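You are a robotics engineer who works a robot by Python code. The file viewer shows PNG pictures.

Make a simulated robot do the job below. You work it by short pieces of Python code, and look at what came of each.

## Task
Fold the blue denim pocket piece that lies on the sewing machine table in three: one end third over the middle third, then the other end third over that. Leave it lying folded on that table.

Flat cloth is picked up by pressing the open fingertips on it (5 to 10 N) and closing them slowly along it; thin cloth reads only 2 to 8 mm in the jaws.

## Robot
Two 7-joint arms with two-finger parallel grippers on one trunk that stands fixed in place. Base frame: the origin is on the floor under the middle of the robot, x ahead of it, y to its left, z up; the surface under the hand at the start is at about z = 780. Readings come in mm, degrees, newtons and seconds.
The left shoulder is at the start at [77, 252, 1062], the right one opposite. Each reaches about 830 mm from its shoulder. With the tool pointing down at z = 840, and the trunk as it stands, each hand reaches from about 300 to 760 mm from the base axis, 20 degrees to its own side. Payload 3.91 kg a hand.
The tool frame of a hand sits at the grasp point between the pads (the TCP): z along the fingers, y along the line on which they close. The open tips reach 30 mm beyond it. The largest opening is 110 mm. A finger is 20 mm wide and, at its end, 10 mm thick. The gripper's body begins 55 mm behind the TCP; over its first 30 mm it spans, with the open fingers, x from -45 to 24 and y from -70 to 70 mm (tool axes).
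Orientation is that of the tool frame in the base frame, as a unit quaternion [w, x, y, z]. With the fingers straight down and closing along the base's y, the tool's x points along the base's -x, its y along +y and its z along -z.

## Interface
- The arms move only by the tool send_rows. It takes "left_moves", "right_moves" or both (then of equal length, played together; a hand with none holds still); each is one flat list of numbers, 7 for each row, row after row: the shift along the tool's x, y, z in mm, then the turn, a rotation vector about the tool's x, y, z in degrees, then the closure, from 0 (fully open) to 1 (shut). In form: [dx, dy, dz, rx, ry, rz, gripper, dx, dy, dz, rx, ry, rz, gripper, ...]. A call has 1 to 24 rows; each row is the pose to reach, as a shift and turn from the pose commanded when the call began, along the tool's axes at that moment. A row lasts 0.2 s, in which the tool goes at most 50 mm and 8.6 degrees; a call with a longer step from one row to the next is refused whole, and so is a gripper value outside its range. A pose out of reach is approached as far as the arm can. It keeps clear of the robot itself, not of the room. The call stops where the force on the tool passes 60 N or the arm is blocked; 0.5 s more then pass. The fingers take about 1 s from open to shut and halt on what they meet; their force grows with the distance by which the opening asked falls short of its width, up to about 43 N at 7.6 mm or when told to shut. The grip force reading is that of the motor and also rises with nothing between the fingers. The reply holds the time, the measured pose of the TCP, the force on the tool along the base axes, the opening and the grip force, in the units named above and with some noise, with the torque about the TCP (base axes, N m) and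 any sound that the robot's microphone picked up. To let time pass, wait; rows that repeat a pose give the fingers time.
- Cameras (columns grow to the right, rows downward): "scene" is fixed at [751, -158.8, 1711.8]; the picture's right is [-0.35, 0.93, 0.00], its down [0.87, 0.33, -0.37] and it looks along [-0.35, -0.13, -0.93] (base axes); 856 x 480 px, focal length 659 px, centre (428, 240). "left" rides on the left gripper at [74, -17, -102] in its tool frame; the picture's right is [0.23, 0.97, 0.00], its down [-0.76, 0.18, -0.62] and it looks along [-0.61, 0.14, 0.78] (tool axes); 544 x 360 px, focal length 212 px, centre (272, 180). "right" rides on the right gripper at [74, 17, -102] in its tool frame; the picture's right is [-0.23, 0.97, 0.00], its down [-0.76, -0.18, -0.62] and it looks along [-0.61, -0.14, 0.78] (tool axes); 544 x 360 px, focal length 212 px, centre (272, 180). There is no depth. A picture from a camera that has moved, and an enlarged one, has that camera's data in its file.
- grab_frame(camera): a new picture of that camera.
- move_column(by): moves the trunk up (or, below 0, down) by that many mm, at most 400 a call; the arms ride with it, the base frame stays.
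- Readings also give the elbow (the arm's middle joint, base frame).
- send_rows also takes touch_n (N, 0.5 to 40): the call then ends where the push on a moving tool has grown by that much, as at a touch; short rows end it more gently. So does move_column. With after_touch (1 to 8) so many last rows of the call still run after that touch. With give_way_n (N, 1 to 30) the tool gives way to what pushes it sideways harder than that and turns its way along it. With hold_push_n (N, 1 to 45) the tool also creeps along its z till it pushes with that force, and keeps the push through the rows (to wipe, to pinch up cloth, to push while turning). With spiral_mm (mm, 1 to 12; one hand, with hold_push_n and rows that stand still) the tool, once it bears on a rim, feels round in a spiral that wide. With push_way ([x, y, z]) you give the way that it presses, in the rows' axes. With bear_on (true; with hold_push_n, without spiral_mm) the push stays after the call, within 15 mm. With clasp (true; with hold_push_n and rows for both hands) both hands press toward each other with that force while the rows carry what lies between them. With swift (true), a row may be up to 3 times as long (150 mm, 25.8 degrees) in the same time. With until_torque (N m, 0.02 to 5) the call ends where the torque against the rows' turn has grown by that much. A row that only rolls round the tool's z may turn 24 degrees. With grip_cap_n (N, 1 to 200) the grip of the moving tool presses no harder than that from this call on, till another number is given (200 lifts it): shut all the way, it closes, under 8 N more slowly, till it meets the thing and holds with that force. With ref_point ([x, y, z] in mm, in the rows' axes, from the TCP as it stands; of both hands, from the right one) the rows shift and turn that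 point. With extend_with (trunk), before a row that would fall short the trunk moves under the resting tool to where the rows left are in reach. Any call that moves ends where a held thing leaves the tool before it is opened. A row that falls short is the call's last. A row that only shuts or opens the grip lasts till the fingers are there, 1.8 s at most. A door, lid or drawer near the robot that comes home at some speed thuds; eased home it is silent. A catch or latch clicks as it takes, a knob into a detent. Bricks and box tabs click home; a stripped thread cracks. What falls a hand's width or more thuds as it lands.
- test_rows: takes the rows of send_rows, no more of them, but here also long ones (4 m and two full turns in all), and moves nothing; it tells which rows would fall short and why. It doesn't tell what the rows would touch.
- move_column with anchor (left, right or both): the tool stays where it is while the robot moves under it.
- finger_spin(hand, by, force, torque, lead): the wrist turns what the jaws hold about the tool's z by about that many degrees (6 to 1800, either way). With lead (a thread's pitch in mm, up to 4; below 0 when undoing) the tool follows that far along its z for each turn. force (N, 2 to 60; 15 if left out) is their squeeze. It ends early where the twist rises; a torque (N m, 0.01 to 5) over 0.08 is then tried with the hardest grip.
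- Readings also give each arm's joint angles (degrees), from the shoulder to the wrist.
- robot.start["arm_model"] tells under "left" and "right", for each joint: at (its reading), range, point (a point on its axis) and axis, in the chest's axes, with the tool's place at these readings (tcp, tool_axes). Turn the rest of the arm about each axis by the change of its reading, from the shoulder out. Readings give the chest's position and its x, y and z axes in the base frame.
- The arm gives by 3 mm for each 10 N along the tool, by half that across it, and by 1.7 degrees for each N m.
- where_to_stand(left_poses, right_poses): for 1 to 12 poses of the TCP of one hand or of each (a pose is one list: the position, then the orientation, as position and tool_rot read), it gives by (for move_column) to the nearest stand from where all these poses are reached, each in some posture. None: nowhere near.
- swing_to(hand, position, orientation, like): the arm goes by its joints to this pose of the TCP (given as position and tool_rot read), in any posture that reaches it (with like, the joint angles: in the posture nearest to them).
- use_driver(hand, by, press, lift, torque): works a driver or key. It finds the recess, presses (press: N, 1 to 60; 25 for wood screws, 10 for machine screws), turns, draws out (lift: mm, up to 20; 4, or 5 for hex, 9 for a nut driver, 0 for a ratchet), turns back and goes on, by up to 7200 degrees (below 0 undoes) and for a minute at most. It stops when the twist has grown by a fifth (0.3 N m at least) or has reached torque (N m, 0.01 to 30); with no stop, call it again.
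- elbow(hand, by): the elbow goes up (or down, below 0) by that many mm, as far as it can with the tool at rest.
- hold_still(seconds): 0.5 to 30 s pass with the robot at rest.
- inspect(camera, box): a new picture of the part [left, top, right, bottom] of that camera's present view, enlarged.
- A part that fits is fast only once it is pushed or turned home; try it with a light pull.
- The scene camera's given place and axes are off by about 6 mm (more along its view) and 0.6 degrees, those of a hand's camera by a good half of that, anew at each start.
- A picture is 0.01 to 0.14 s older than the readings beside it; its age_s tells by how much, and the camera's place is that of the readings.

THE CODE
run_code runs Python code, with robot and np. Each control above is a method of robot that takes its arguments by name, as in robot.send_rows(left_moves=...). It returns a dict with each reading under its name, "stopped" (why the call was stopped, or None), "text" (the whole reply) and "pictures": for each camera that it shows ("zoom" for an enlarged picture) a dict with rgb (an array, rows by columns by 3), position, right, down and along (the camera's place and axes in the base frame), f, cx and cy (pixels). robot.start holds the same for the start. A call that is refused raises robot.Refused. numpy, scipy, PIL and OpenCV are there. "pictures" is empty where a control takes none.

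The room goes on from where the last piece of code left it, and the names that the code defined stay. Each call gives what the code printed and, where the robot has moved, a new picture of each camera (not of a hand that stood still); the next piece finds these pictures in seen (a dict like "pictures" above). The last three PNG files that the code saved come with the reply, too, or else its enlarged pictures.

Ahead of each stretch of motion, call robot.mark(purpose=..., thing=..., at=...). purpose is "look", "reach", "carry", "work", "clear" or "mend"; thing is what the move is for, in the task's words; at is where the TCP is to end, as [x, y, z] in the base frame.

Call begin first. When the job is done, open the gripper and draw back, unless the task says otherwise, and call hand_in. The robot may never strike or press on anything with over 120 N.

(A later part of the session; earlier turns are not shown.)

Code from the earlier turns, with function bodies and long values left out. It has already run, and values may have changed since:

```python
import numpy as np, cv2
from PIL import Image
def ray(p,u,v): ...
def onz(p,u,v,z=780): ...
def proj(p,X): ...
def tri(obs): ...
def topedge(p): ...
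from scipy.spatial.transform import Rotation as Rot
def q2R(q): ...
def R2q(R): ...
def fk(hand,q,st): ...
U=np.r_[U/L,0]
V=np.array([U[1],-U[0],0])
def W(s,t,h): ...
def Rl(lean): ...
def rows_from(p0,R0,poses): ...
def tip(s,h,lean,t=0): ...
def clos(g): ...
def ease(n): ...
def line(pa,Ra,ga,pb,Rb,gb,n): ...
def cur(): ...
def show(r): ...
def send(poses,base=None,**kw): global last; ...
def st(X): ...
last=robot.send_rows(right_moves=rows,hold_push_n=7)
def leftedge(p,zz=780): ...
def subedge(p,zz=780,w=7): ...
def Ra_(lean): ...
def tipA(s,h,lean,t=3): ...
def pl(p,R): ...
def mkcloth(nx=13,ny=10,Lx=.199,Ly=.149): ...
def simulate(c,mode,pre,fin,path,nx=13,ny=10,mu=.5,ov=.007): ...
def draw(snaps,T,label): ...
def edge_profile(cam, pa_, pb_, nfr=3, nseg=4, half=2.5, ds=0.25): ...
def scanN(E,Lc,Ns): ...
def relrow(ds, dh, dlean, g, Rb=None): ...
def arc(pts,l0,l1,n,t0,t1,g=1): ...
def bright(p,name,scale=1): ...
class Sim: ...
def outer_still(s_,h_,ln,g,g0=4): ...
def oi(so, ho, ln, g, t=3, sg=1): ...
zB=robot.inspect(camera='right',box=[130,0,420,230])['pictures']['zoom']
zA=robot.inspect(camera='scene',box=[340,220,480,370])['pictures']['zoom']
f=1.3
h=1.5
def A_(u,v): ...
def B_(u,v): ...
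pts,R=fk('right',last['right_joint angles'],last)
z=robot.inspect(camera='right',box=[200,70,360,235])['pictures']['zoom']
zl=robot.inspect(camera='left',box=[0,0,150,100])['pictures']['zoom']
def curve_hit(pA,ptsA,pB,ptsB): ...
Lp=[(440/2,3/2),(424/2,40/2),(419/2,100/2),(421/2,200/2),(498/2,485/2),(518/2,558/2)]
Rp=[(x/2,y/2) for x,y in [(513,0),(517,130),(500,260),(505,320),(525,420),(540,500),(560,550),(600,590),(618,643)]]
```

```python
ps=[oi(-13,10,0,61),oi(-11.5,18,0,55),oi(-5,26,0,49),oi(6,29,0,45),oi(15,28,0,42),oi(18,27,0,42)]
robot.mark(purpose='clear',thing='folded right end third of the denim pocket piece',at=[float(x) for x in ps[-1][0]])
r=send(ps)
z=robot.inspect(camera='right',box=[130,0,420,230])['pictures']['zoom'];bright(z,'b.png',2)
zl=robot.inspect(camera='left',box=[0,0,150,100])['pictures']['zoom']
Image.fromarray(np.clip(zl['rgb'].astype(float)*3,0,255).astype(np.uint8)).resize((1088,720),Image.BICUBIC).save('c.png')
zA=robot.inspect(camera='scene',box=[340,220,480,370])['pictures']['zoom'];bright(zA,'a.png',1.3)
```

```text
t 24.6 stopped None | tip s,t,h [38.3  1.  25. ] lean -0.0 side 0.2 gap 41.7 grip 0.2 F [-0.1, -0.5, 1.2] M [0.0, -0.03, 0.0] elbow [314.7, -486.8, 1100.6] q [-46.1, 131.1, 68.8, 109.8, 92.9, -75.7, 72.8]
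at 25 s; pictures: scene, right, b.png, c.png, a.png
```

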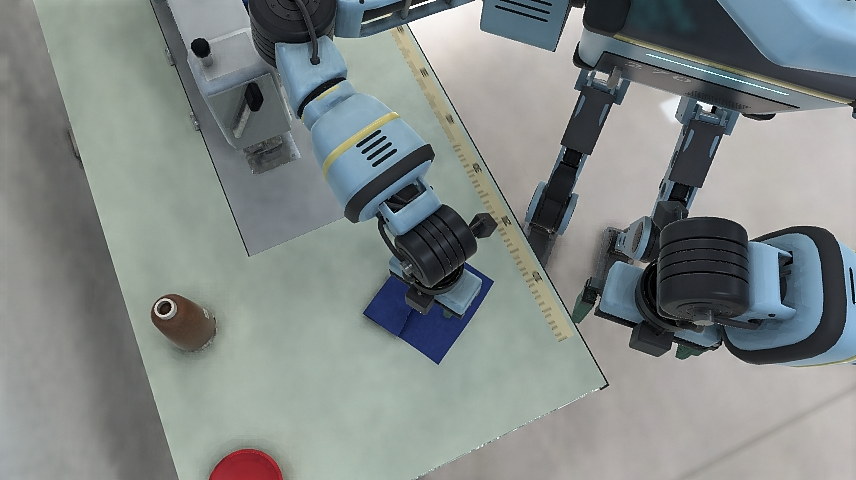

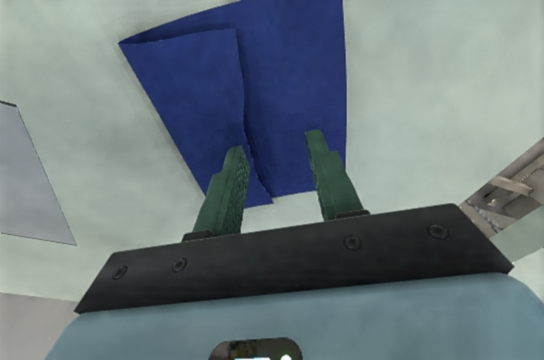

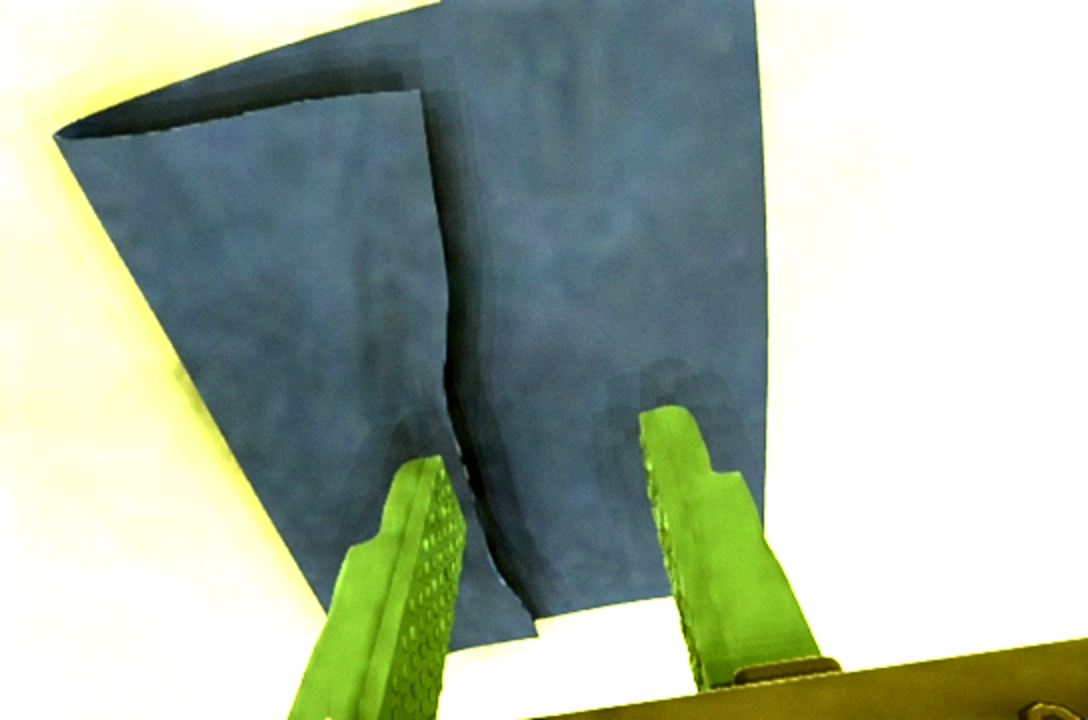

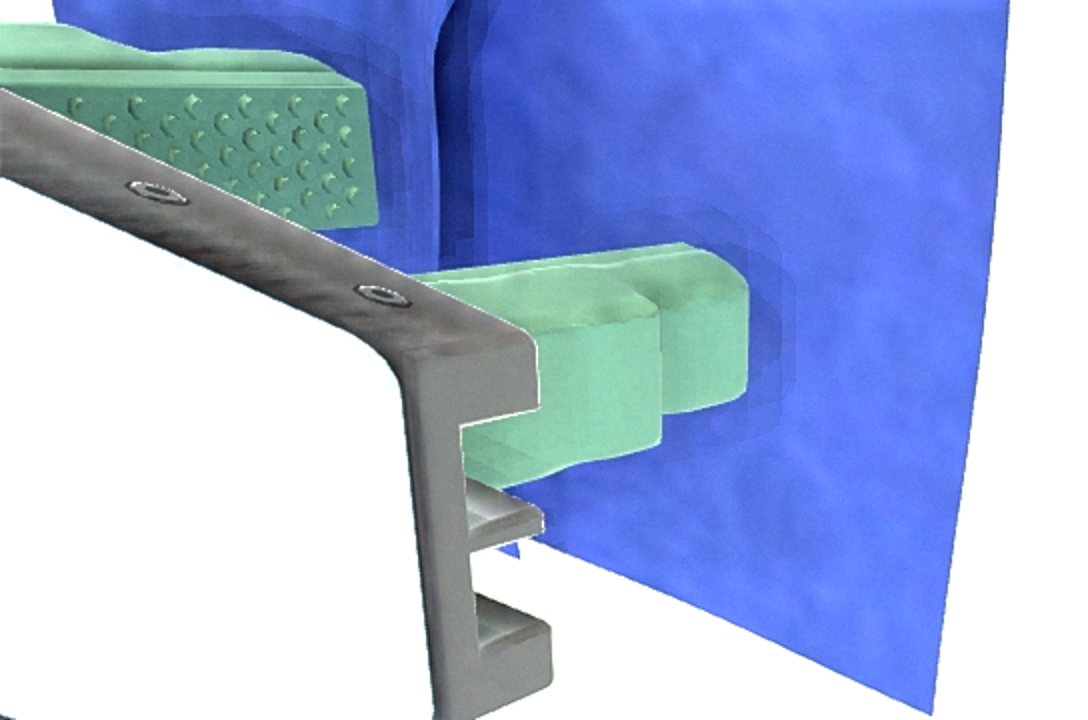

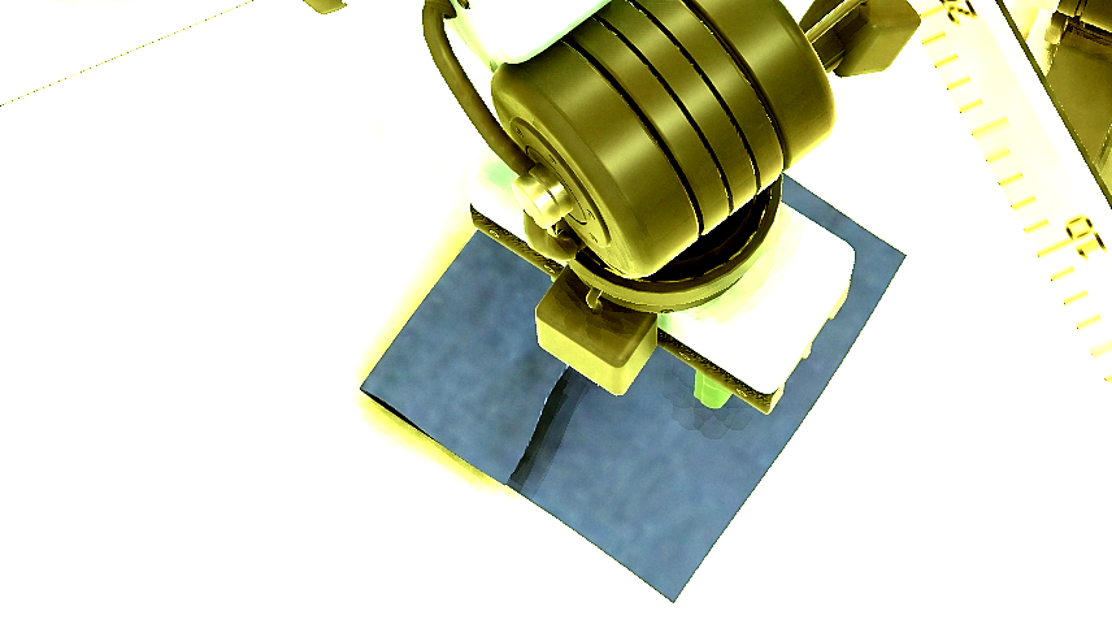

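```python
Lp=[(456/2,2/2),(436/2,40/2),(435/2,100/2),(439/2,240/2),(520/2,558/2)]
Rp=[(x/2,y/2) for x,y in [(419,90),(435,200),(448,300),(444,380),(460,450),(480,520),(500,580),(525,610),(537,637)]]
for o in curve_hit(zl,Lp,z,Rp): print(o)
for hh in (4,8,12,16,20): print(hh,'near corner',st(onz(z,419/2,90/2,780+hh)),'fold near',st(onz(z,54/2,134/2,776+hh)))
print('far corner',st(tri([(z,537/2,637/2),(zA,507/1.3,484/1.3)])[0]))
for uv in [(756,5),(766,200),(767,350),(763,530)]: print('end edge',st(onz(z,uv[0]/2,uv[1]/2,782)))
# left camera check against the known fingertip corner
p,R=cur();c=p+R@np.array([8,20.9+1.3,30]);c2=p+R@np.array([8,-20.9-1.3,30]);print(proj(zl,c)*2,proj(zl,c2)*2,proj(z,c)*2,proj(z,c2)*2)
```

```text
([22.0, -19.5, 13.8], 0.2)
([21.4, -13.9, 17.7], 0.0)
([20.5, -5.3, 17.5], 0.2)
([19.1, 15.8, 17.1], 0.2)
([21.2, 71.7, 7.6], 0.1)
4 near corner [ 32.1 -68.9   4. ] fold near [-42.1 -78.8   0. ]
8 near corner [ 32.7 -69.    8. ] fold near [-39.6 -78.7   4. ]
12 near corner [ 33.3 -69.1  12. ] fold near [-37.1 -78.5   8. ]
16 near corner [ 33.9 -69.2  16. ] fold near [-34.7 -78.4  12. ]
20 near corner [ 34.5 -69.3  20. ] fold near [-32.2 -78.2  16. ]
far corner [22.  74.1  7.5]
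end edge [ 94.9 -66.8   2. ]
end edge [ 96.1 -34.4   2. ]
end edge [95.7 -1.6  2. ]
end edge [93.7 52.4  2. ]
[690.47686606 230.73245243] [362.63125047  70.32233213] [628.2226905  403.22074762] [431.61766361 445.64946223]
at 25 s; pictures: none, as the robot has not moved
```

```python
r=robot.hold_still(seconds=2)
zl2=robot.inspect(camera='left',box=[0,0,150,100])['pictures']['zoom']
z2=robot.inspect(camera='right',box=[130,0,420,230])['pictures']['zoom']
a=np.hstack([np.clip(zl['rgb'][:150,150:300].astype(float)*3,0,255),np.clip(zl2['rgb'][:150,150:300].astype(float)*3,0,255)]).astype(np.uint8)
Image.fromarray(a).resize((1200,600),Image.BICUBIC).save('c.png');bright(z2,'b.png',2)
```

```text
at 27 s; pictures: scene, c.png, b.png
```

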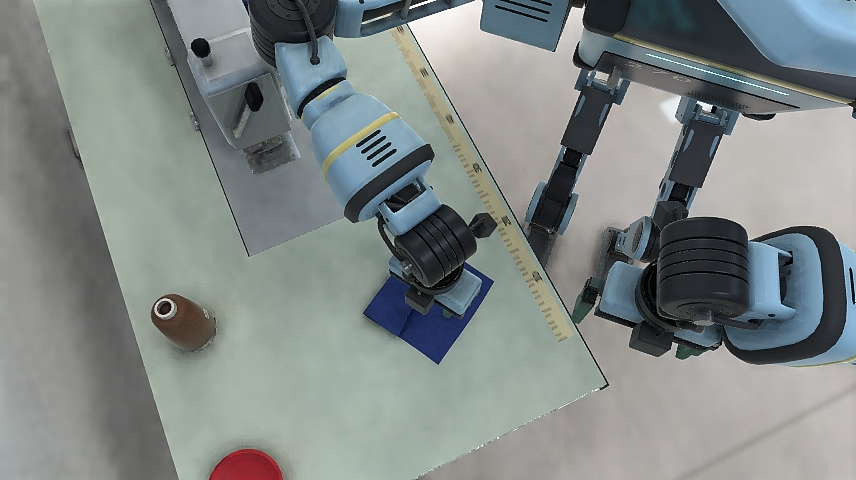

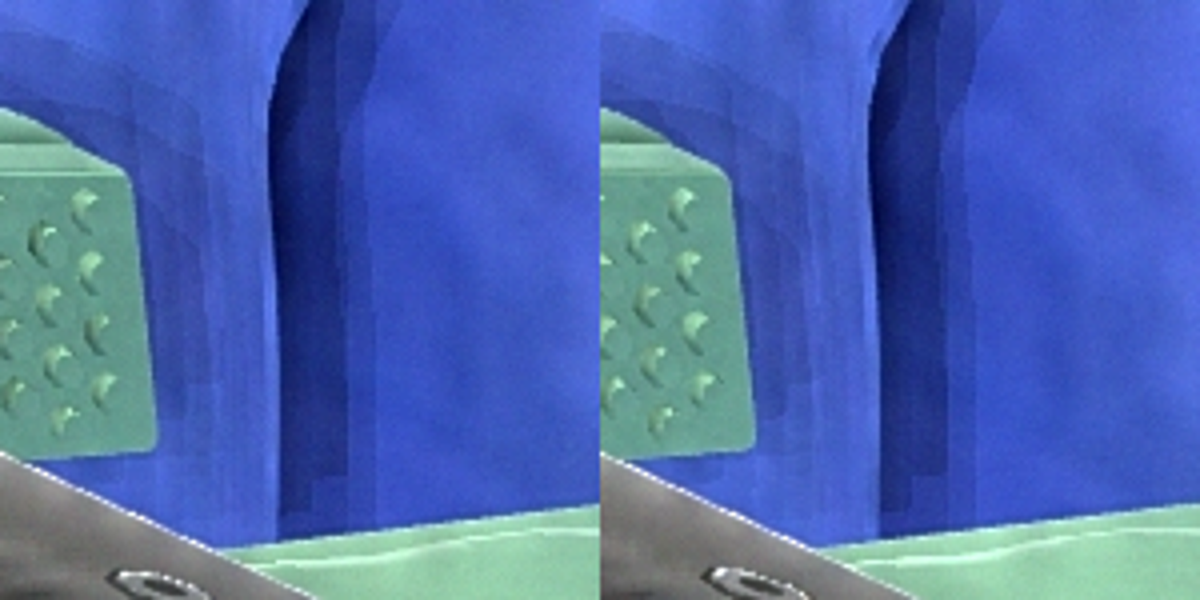

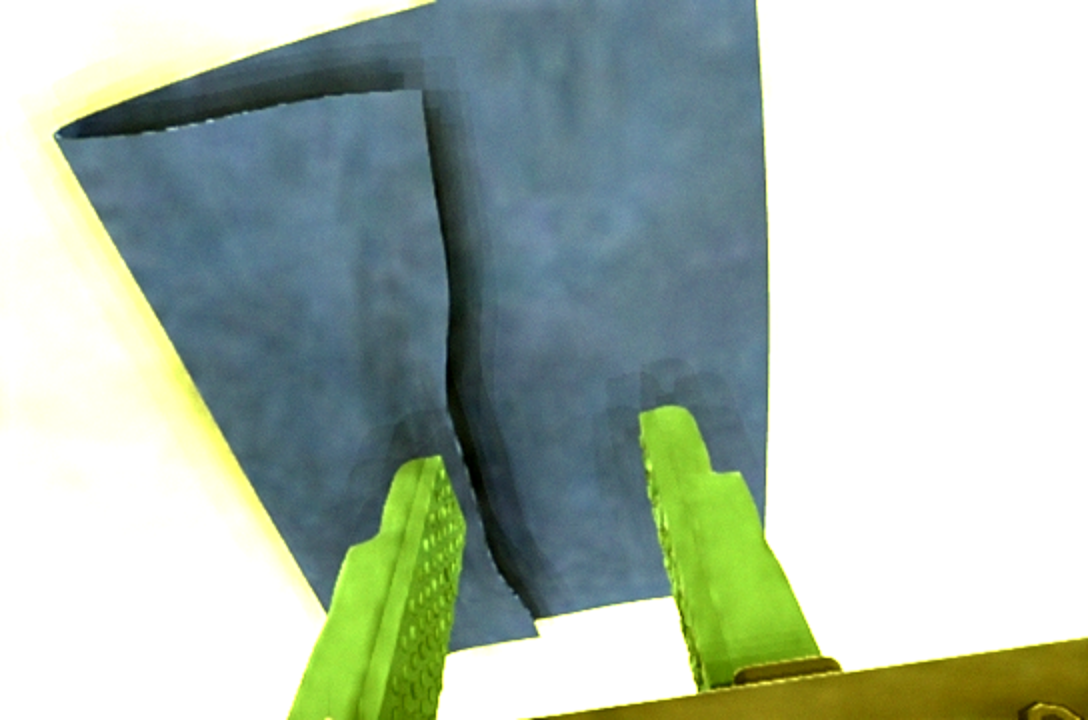

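```python
ps=[oi(18,20,0,42,t=6),oi(18,15,0,42,t=9),oi(19,11,0,42,t=10),oi(20,7.5,0,42,t=10)]+[oi(20.5,hh,0,42,t=10) for hh in (5,3,1,-1,-3,-5)]
robot.mark(purpose='work',thing='press the curled edge of the first flap flat',at=[float(x) for x in ps[5][0]])
r=send(ps,touch_n=6)
z=robot.inspect(camera='right',box=[130,0,420,230])['pictures']['zoom'];bright(z,'b.png',2)
zl=robot.inspect(camera='left',box=[0,0,150,100])['pictures']['zoom']
Image.fromarray(np.clip(zl['rgb'].astype(float)*3,0,255).astype(np.uint8)).resize((1088,720),Image.BICUBIC).save('c.png')
```

```text
t 29.2 stopped stopped in row 10 (right hand): the force on the tool changed by as much as was asked; the commanded pose now lies on the row's line, as far along as the tool got | tip s,t,h [42.2 11.4  2.7] lean 0.1 side 0.2 gap 41.8 grip 0.1 F [0.2, 0.1, 1.4] M [-0.06, 0.02, 0.01] elbow [322.3, -477.9, 1088.1] q [-49.2, 132.6, 68.6, 106.8, 91.1, -73.9, 71.9]
at 29 s; pictures: scene, right, b.png, c.png
```

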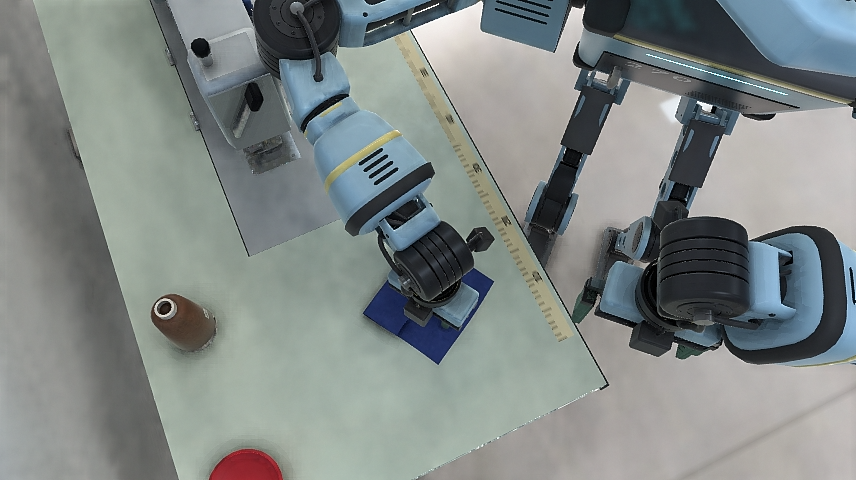

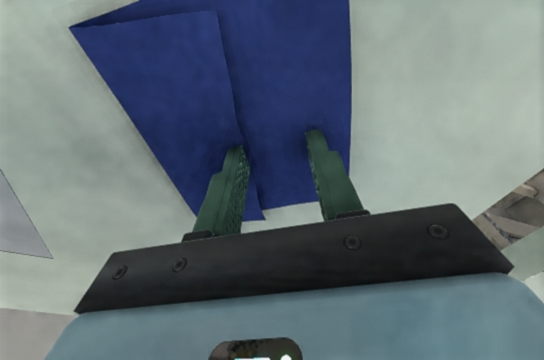

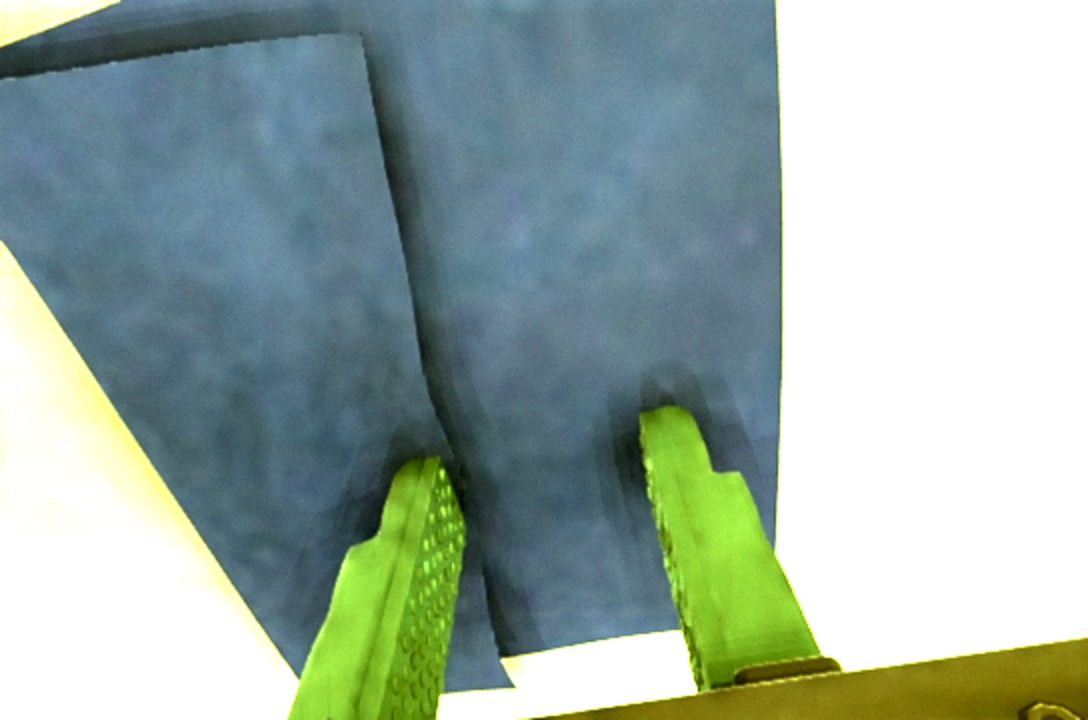

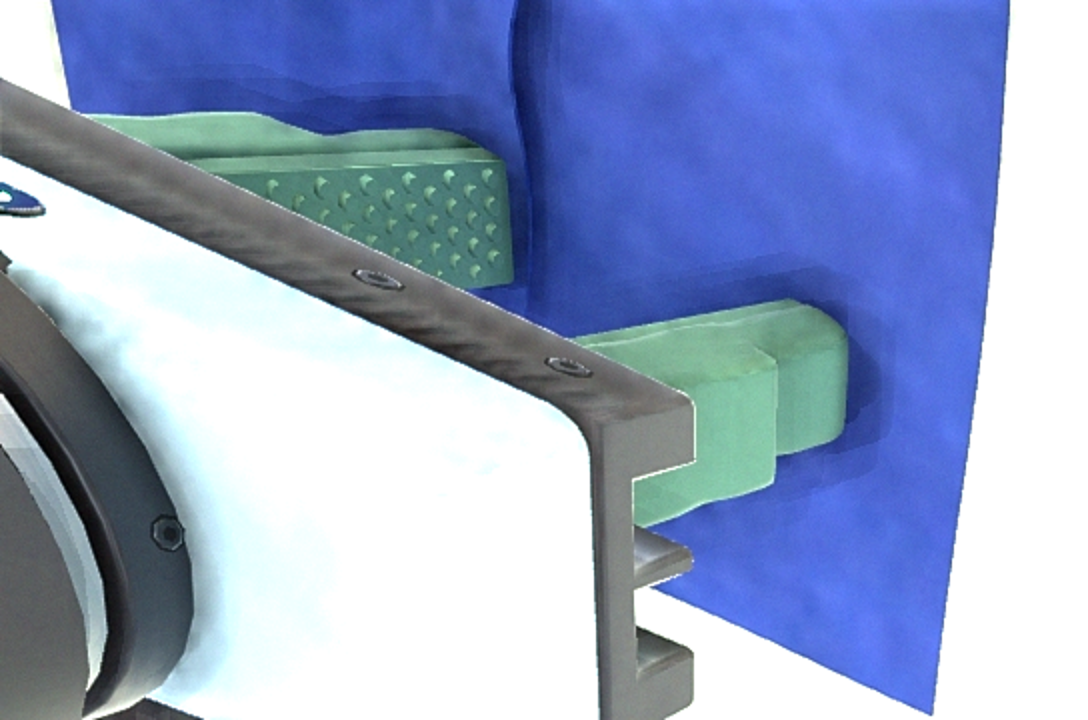

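```python
for uv in [(777,5),(781,200),(781,350),(779,450),(776,540)]: print('end edge',st(onz(z,uv[0]/2,uv[1]/2,782)))
for uv in [(361,37),(400,240),(424,365),(487,590),(514,686)]: print('flap edge',st(onz(z,uv[0]/2,uv[1]/2,786)))
print('fold near',st(onz(seen['right'],69,27,783)),'far base edge',st(onz(z,600/2,641/2,782)),'near base edge',st(onz(z,60/2,22/2,782)))
from scipy.optimize import least_squares
def ik(p,R,q0,ez=None):
    def f(q):
        pts,Rr=fk('right',q,last)
        e=np.r_[pts[-1]-p,200*Rot.from_matrix(R.T@Rr).as_rotvec(),0.02*(q-q0)]
        return np.r_[e,(pts[3,2]-ez) if ez else 0]
    q=least_squares(f,np.array(q0,float)).x;return q,fk('right',q,last)[0]
head=np.array([[340,-538,1012],[384,-525,1000],[363,-606,1055],[300,-575,1012],[403,-589,1012]])
def segd(a,b,P_):
    k=np.clip((P_-a)@(b-a)/((b-a)@(b-a)),0,1);return np.linalg.norm(P_-(a+k[:,None]*(b-a)),axis=1).min()
qn=np.array(last['right_joint angles'])
for nm,pose in (('pinch',tip(76.5,0,1.5,0)),('end20',tip(-5,13,-20,0)),('end30',tip(-2,18,-30,0))):
    for ez in (1060,1090,1120,1150,1180):
        q,pts=ik(*pose,qn,ez);print(nm,ez,q.round(0),pts[3].round(0),'axis-to-head',round(min(segd(pts[3],pts[5],head),segd(pts[1],pts[3],head))))
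```

```text
end edge [ 95.1 -58.5   2. ]
end edge [ 95.7 -31.4   2. ]
end edge [95.6 -3.9  2. ]
end edge [95.1 19.3  2. ]
end edge [94.3 44.7  2. ]
flap edge [ 33.4 -69.1   6. ]
flap edge [ 29.2 -41.3   6. ]
flap edge [ 25.8 -18.7   6. ]
flap edge [21.9 40.8  6. ]
flap edge [19.6 77.7  6. ]
fold near [-40.8 -80.4   3. ] far base edge [46.3 69.4  2. ] near base edge [-11.4 -81.4   2. ]
pinch 1060 [-57. 137.  78. 106.  87. -80.  77.] [ 341. -457. 1060.] axis-to-head 94
pinch 1090 [-49. 139.  68. 106.  92. -74.  77.] [ 344. -450. 1090.] axis-to-head 118
pinch 1120 [-42. 142.  59. 106.  96. -68.  77.] [ 347. -439. 1120.] axis-to-head 147
pinch 1150 [-36. 145.  50. 106. 101. -61.  75.] [ 349. -423. 1150.] axis-to-head 180
pinch 1180 [-30. 150.  41. 106. 108. -54.  73.] [ 351. -401. 1180.] axis-to-head 217
end20 1060 [-55. 112.  76. 112.  98. -62.  54.] [ 229. -549. 1060.] axis-to-head 67
end20 1090 [-42. 114.  60. 112. 102. -56.  53.] [ 235. -545. 1090.] axis-to-head 78
end20 1120 [-31. 118.  46. 112. 107. -50.  51.] [ 242. -536. 1120.] axis-to-head 94
end20 1150 [-23. 123.  34. 112. 114. -44.  48.] [ 250. -523. 1150.] axis-to-head 112
end20 1180 [-18. 129.  24. 112. 122. -37.  43.] [ 260. -505. 1180.] axis-to-head 129
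end30 1060 [-54. 108.  73. 111. 107. -54.  44.] [ 209. -559. 1060.] axis-to-head 60
end30 1090 [-39. 111.  54. 111. 113. -48.  42.] [ 216. -554. 1090.] axis-to-head 67
end30 1120 [-28. 115.  39. 111. 120. -42.  38.] [ 225. -546. 1120.] axis-to-head 80
end30 1150 [-20. 120.  28. 111. 129. -37.  32.] [ 236. -532. 1150.] axis-to-head 96
end30 1180 [-15. 127.  18. 111. 141. -31.  22.] [ 248. -513. 1180.] axis-to-head 108
at 29 s; pictures: none, as the robot has not moved
```

```python
g=clos(42);S2=76.3;T2=0.8;LN2=1.5
robot.mark(purpose='reach',thing='left end of the blue denim pocket piece',at=[float(x) for x in tip(S2,0,LN2,T2)[0]])
ps=[(*tip(42.5,8,0,11),g),(*tip(47,16,.2,9.5),g),(*tip(57,20,.7,6.5),g),(*tip(68,18,1.2,3),g),(*tip(74.5,14,1.4,1.2),g),(*tip(S2,11,LN2,T2),g)]
r=send(ps)
last=robot.elbow(hand='right',by=55);show(last)
z=robot.inspect(camera='right',box=[130,0,420,230])['pictures']['zoom'];bright(z,'b.png',2)
zl=robot.inspect(camera='left',box=[0,0,150,100])['pictures']['zoom']
Image.fromarray(np.clip(zl['rgb'].astype(float)*3,0,255).astype(np.uint8)).resize((1088,720),Image.BICUBIC).save('c.png')
zA=robot.inspect(camera='scene',box=[340,220,480,370])['pictures']['zoom'];bright(zA,'a.png',1.3)
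```

```text
t 30.8 stopped None | tip s,t,h [75.5  0.6 10.5] lean 1.1 side -0.1 gap 42.1 grip 0.1 F [-0.5, -0.2, -0.7] M [0.01, 0.0, -0.02] elbow [339.1, -448.5, 1095.0] q [-48.0, 138.2, 68.7, 106.5, 92.6, -74.9, 76.7]
t 32.0 stopped None | tip s,t,h [75.2  0.3 10. ] lean 1.3 side -0.3 gap 42.1 grip 0.1 F [0.0, -0.2, -0.8] M [0.0, 0.0, 0.02] elbow [348.1, -432.5, 1145.2] q [-36.3, 143.5, 52.7, 106.3, 100.9, -64.2, 75.2]
at 32 s; pictures: scene, right, b.png, c.png, a.png
```

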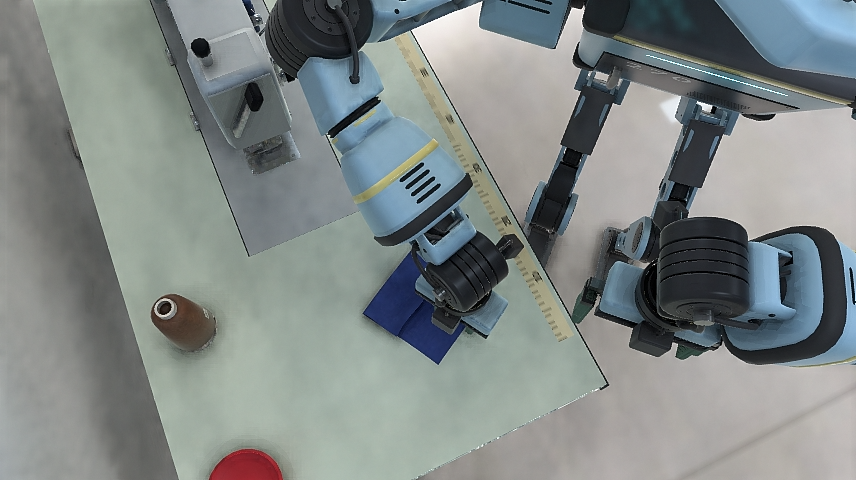

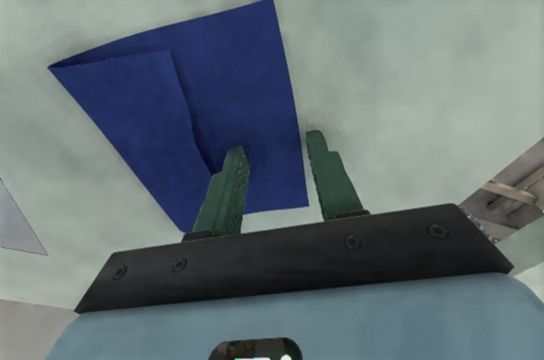

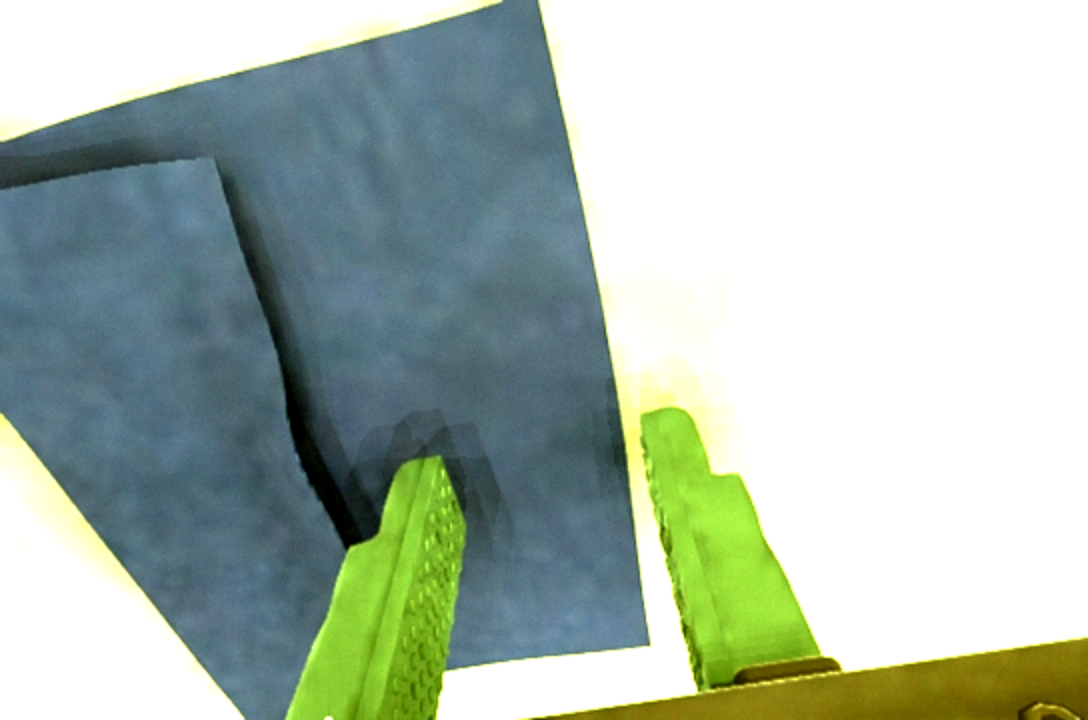

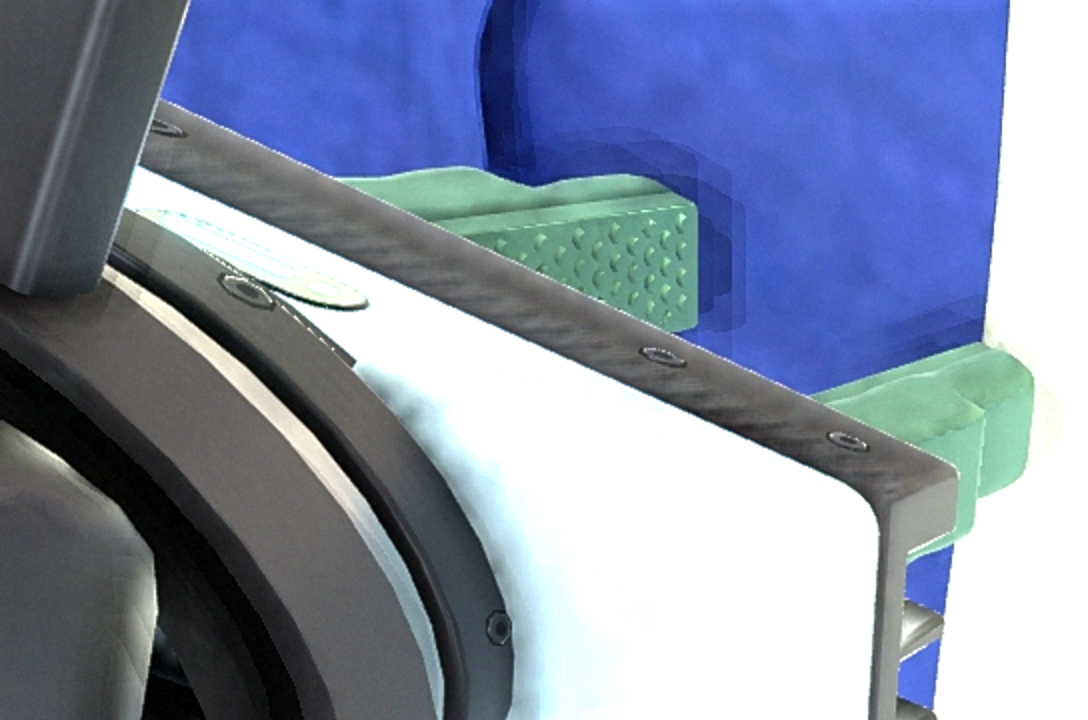

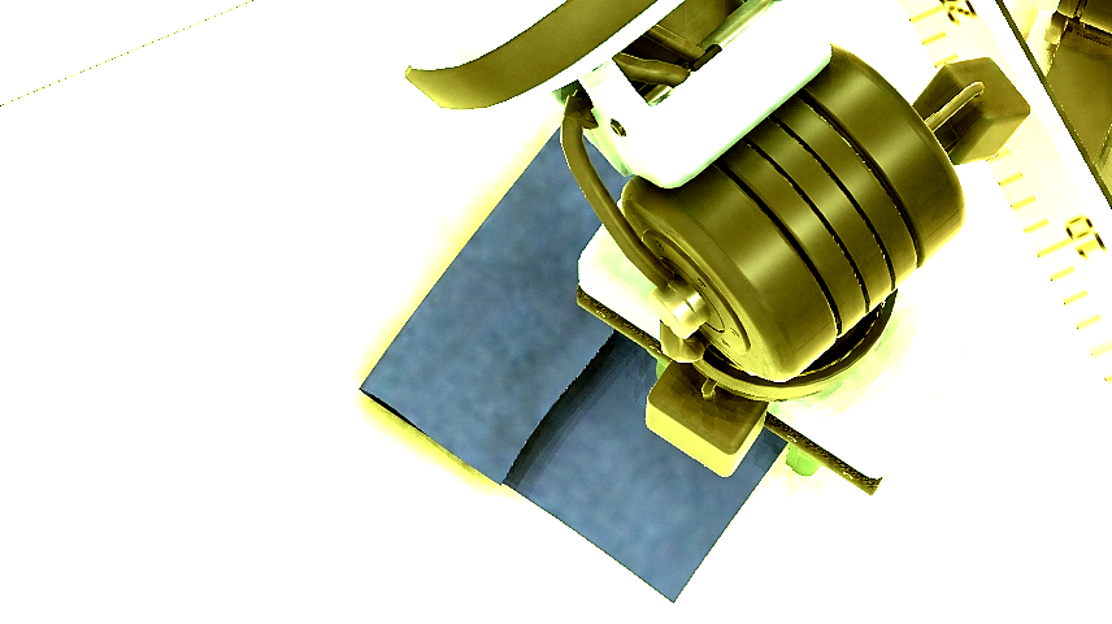

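```python
for uv in [(577,180),(612,350),(628,460),(640,570),(650,645)]: print('end edge',st(onz(z,uv[0]/2,uv[1]/2,782)))
print('near corner',st(onz(seen['right'],273,-1,782)))
ps=[(*tip(76.6,hh,1.5,.8),g) for hh in (7,4.5,2.5,1,-.5,-2,-3.5,-5)]
r=send(ps,touch_n=4)
r=send([relrow(0,0,0,g)]*4,hold_push_n=7)
print('torque about V',np.array(r['right_moment'])@V, 'F.U',np.array(r['right_contact_force'])@U)
z=robot.inspect(camera='right',box=[205,100,345,193])['pictures']['zoom']
```

```text
end edge [ 93.8 -50.7   2. ]
end edge [ 95.1 -17.7   2. ]
end edge [94.6  9.6  2. ]
end edge [92.9 43.8  2. ]
end edge [92. 73.  2.]
near corner [ 92.6 -77.4   2. ]
t 34.0 stopped stopped in row 7 (right hand): the force on the tool changed by as much as was asked; the commanded pose now lies on the row's line, as far along as the tool got | tip s,t,h [77.1  1.2  0.6] lean 1.6 side 0.4 gap 42.1 grip 0.1 F [0.1, -0.6, 0.5] M [0.0, -0.01, -0.01] elbow [347.9, -438.2, 1123.4] q [-42.3, 141.7, 58.8, 106.0, 95.6, -67.8, 77.0]
t 34.9 stopped None | tip s,t,h [77.2  1.2  0.5] lean 1.4 side 0.5 gap 41.9 grip 0.6 F [1.1, -0.1, 6.0] M [0.05, -0.01, 0.01] elbow [346.3, -437.3, 1119.5] q [-42.2, 141.6, 58.7, 106.1, 95.5, -67.6, 77.1]
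torque about V 0.050947709260429984 F.U 0.16239503878084333
at 35 s; pictures: scene, right, 138_zoom.png
```

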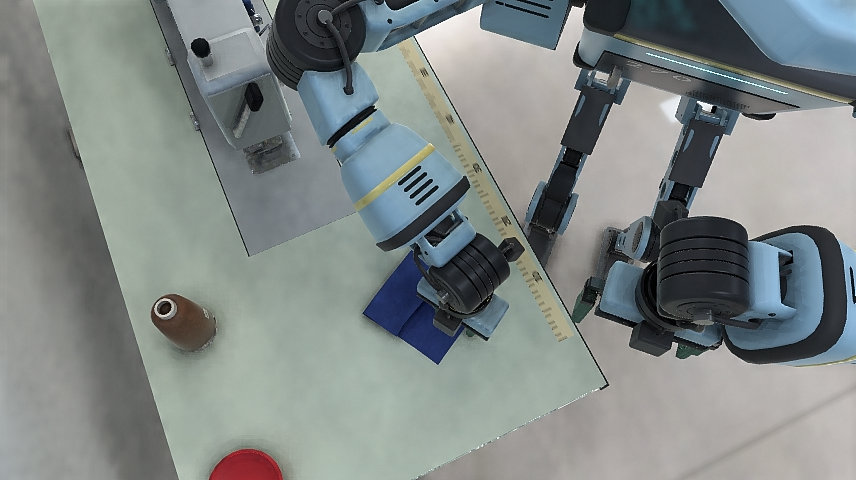

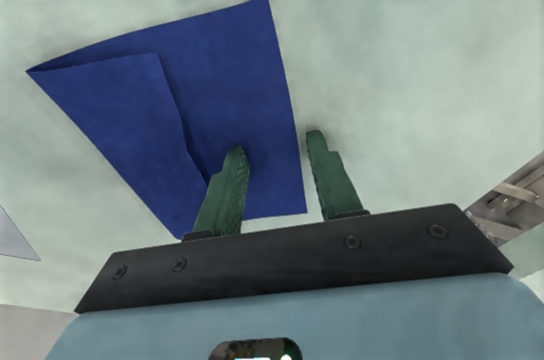

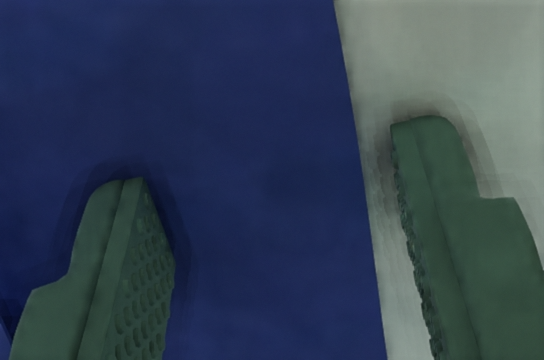

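```python
robot.mark(purpose='work',thing='pinch up the left end of the denim pocket piece',at=[float(x) for x in tip(58,0,1.5,1)[0]])
gs=[38.5,35,31.5,28,24.5,21,17.5,14,10.5,7,3.5,0,0]
r=send([relrow(-min((42-x)/2,19),0,0,clos(x)) for x in gs],hold_push_n=6.5)
z=robot.inspect(camera='right',box=[205,100,345,193])['pictures']['zoom']
zA=robot.inspect(camera='scene',box=[340,220,480,370])['pictures']['zoom'];bright(zA,'a.png',1.3)
zB=robot.inspect(camera='right',box=[130,0,420,230])['pictures']['zoom'];bright(zB,'b.png',2)
```

```text
t 42.5 stopped None | tip s,t,h [58.2  1.3  1.7] lean 1.7 side 0.4 gap 3.9 grip 4.9 F [1.3, 2.0, 5.8] M [0.01, 0.03, -0.01] elbow [338.4, -452.1, 1120.5] q [-41.2, 138.8, 57.4, 107.6, 95.2, -67.5, 75.6]
at 43 s; pictures: scene, right, a.png, b.png
```

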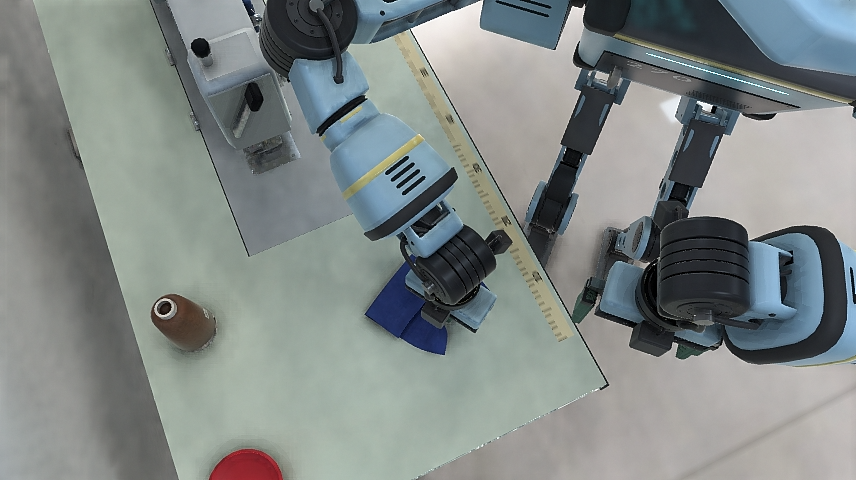

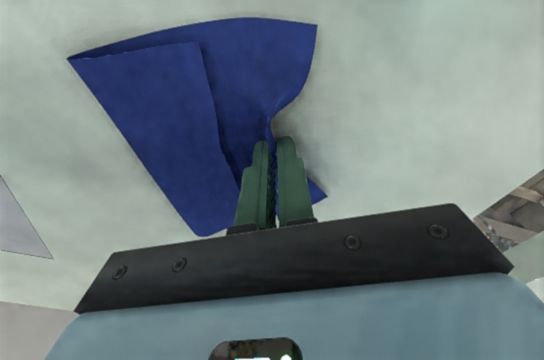

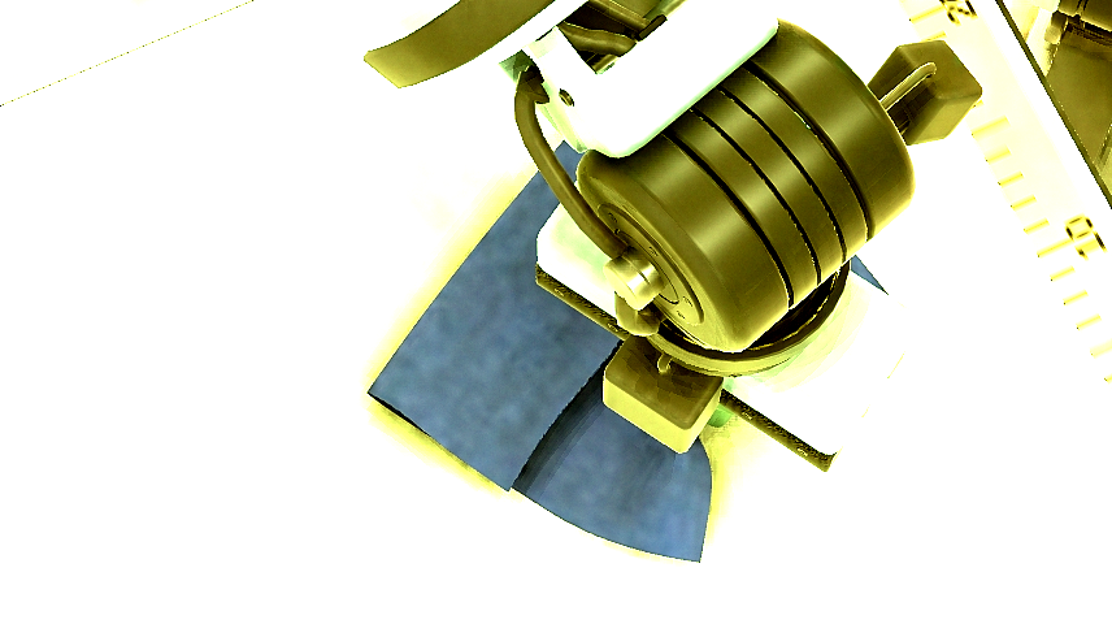

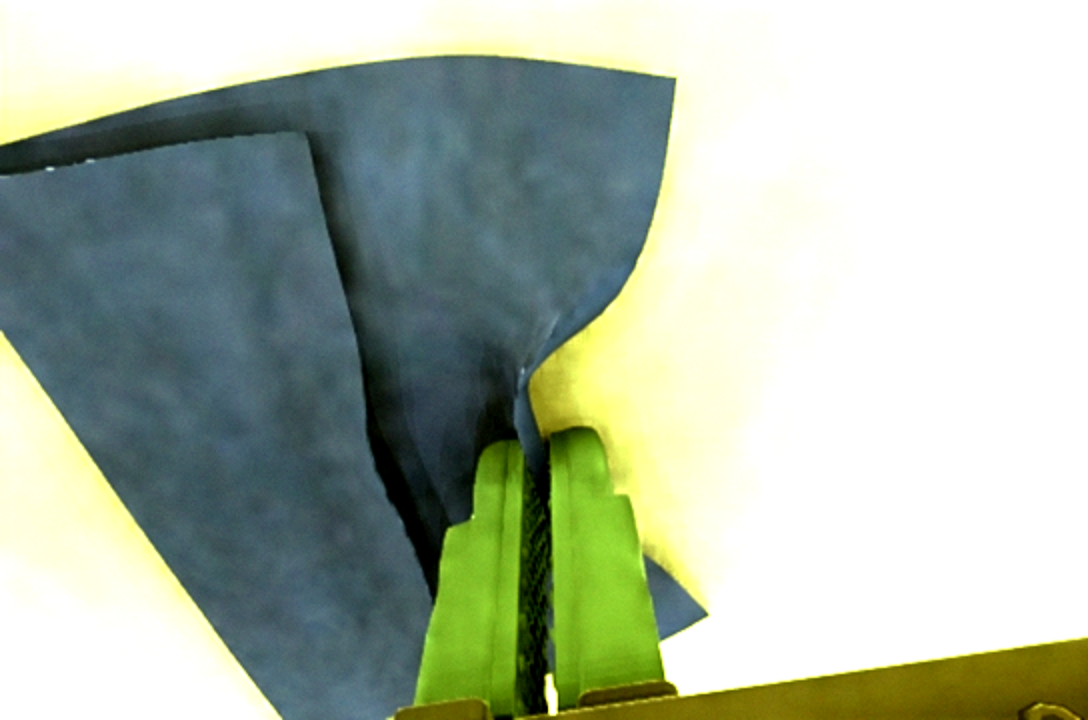

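```python
print(r['text'])
print('first fold far',st(onz(zA,368/1.3,393/1.3,784)),'along',st(onz(zA,450/1.3,280/1.3,784)),st(onz(zA,563/1.3,141/1.3,784)),'flap far corner',st(onz(zA,509/1.3,490/1.3,787)))
print('fold near',st(onz(seen['right'],67,58,784)),'flap near corner',st(onz(zB,305/2,132/2,787)))
for uv in [(345,290),(372,450),(420,560)]: print('flap edge',st(onz(zB,uv[0]/2,uv[1]/2,789)))
print('end near corner',st(tri([(zB,676/2,78/2),(zA,888/1.3,294/1.3)])[0]),'end far corner',st(tri([(zB,709/2,614/2),(zA,700/1.3,561/1.3)])[0]))
z=robot.inspect(camera='right',box=[228,100,318,160])['pictures']['zoom'];bright(z,'b.png',2)
```

```text
time_s: 42.5
left_position: [497.8, -7.2, 1001.9]
left_tool_rot: [0.0, -0.001, 1.0, 0.0]
left_contact_force: [0.0, -0.7, -0.2]
left_mean force: [0.13, -0.17, -0.36]
left_moment: [0.03, -0.04, 0.0]
left_finger_gap: 110.0
left_grip_force: 0.0
left_joint angles: [120.7, 5.9, -64.8, 85.1, 86.0, -114.8, 78.0]
left_elbow: [411.3, 257.5, 1065.7]
right_position: [498.2, -223.9, 811.7]
right_tool_rot: [0.002, 0.119, 0.993, -0.015]
right_contact_force: [1.3, 2.0, 5.8]
right_mean force: [0.67, 0.39, 6.95]
right_moment: [0.01, 0.03, -0.01]
right_finger_gap: 3.9
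right_grip_force: 4.9
right_joint angles: [-41.2, 138.8, 57.4, 107.6, 95.2, -67.5, 75.6]
right_elbow: [338.4, -452.1, 1120.5]
right joints allow a turn about the tool's z of: [100.0, -240.0]
trunk travel left (down, up): [-325.0, 189.0]
chest position: [60.0, -0.3, 1072.4]
chest axes: [[0.8458, -0.0001, -0.5335], [0.0, 1.0, -0.0002], [0.5335, 0.0002, 0.8458]]
first fold far [-36.6  74.7   4. ] along [-37.2  25.1   4. ] [-34.3 -40.5   4. ] flap far corner [24.3 75.4  7. ]
fold near [-36.8 -78.6   4. ] flap near corner [ 37.  -69.2   7. ]
flap edge [ 34.1 -45.6   9. ]
flap edge [ 26.6 -13.9   9. ]
flap edge [26.5 16.5  9. ]
end near corner [ 94.5 -61.2  -2.2] end far corner [92.3 57.3  0.2]
at 43 s; pictures: b.png
```

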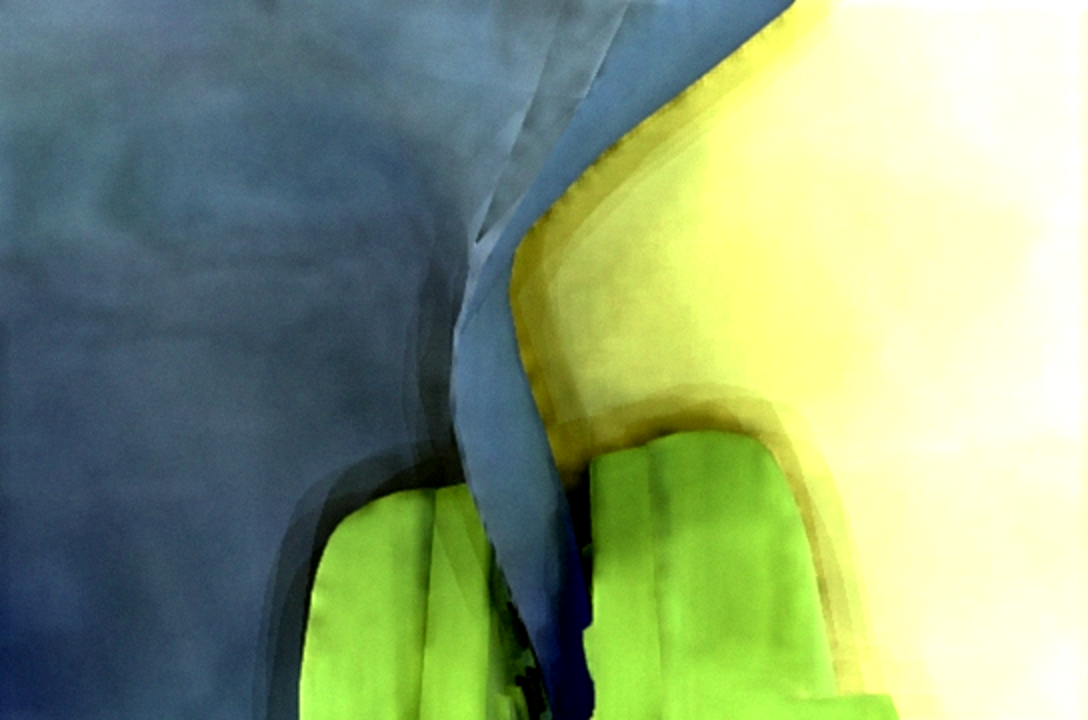

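```python
full=arc([(58,1),(56,16),(46,30),(30,37),(12,32),(1,21),(-2,14.5)],1.7,-23,14,1.2,1.)
for p_,R_,_ in full: print(st(p_+30*R_[:,2]),end=' ')
print()
pa,Ra=cur();base=(pa-np.array([0,0,2.]),Ra)
robot.mark(purpose='work',thing='fold the left end third of the denim pocket piece over the first flap',at=[float(x) for x in full[-1][0]])
r=send(full[:7],base=base)
zA=robot.inspect(camera='scene',box=[340,220,480,370])['pictures']['zoom'];bright(zA,'a.png',1.3)
zB=robot.inspect(camera='right',box=[130,0,420,230])['pictures']['zoom'];bright(zB,'b.png',2)
```

```text
[58.2  1.2  4.4] [57.8  1.2  9. ] [56.5  1.2 14.7] [53.6  1.2 21.1] [48.8  1.1 27.3] [42.2  1.1 32.8] [34.1  1.1 36.3] [25.5  1.1 36.9] [17.3  1.1 34.8] [10.3  1.  30.9] [ 5.   1.  26.3] [ 1.4  1.  21.6] [-0.8  1.  17.6] [-2.   1.  14.5] 
t 44.4 stopped None | tip s,t,h [33.9 -0.2 33.3] lean -11.1 side -0.2 gap 2.4 grip 43.1 F [-1.8, 0.1, 0.1] M [0.01, 0.0, -0.01] elbow [282.3, -509.5, 1116.4] q [-38.5, 125.4, 59.9, 111.8, 100.1, -62.9, 65.4]
at 44 s; pictures: scene, right, a.png, b.png
```

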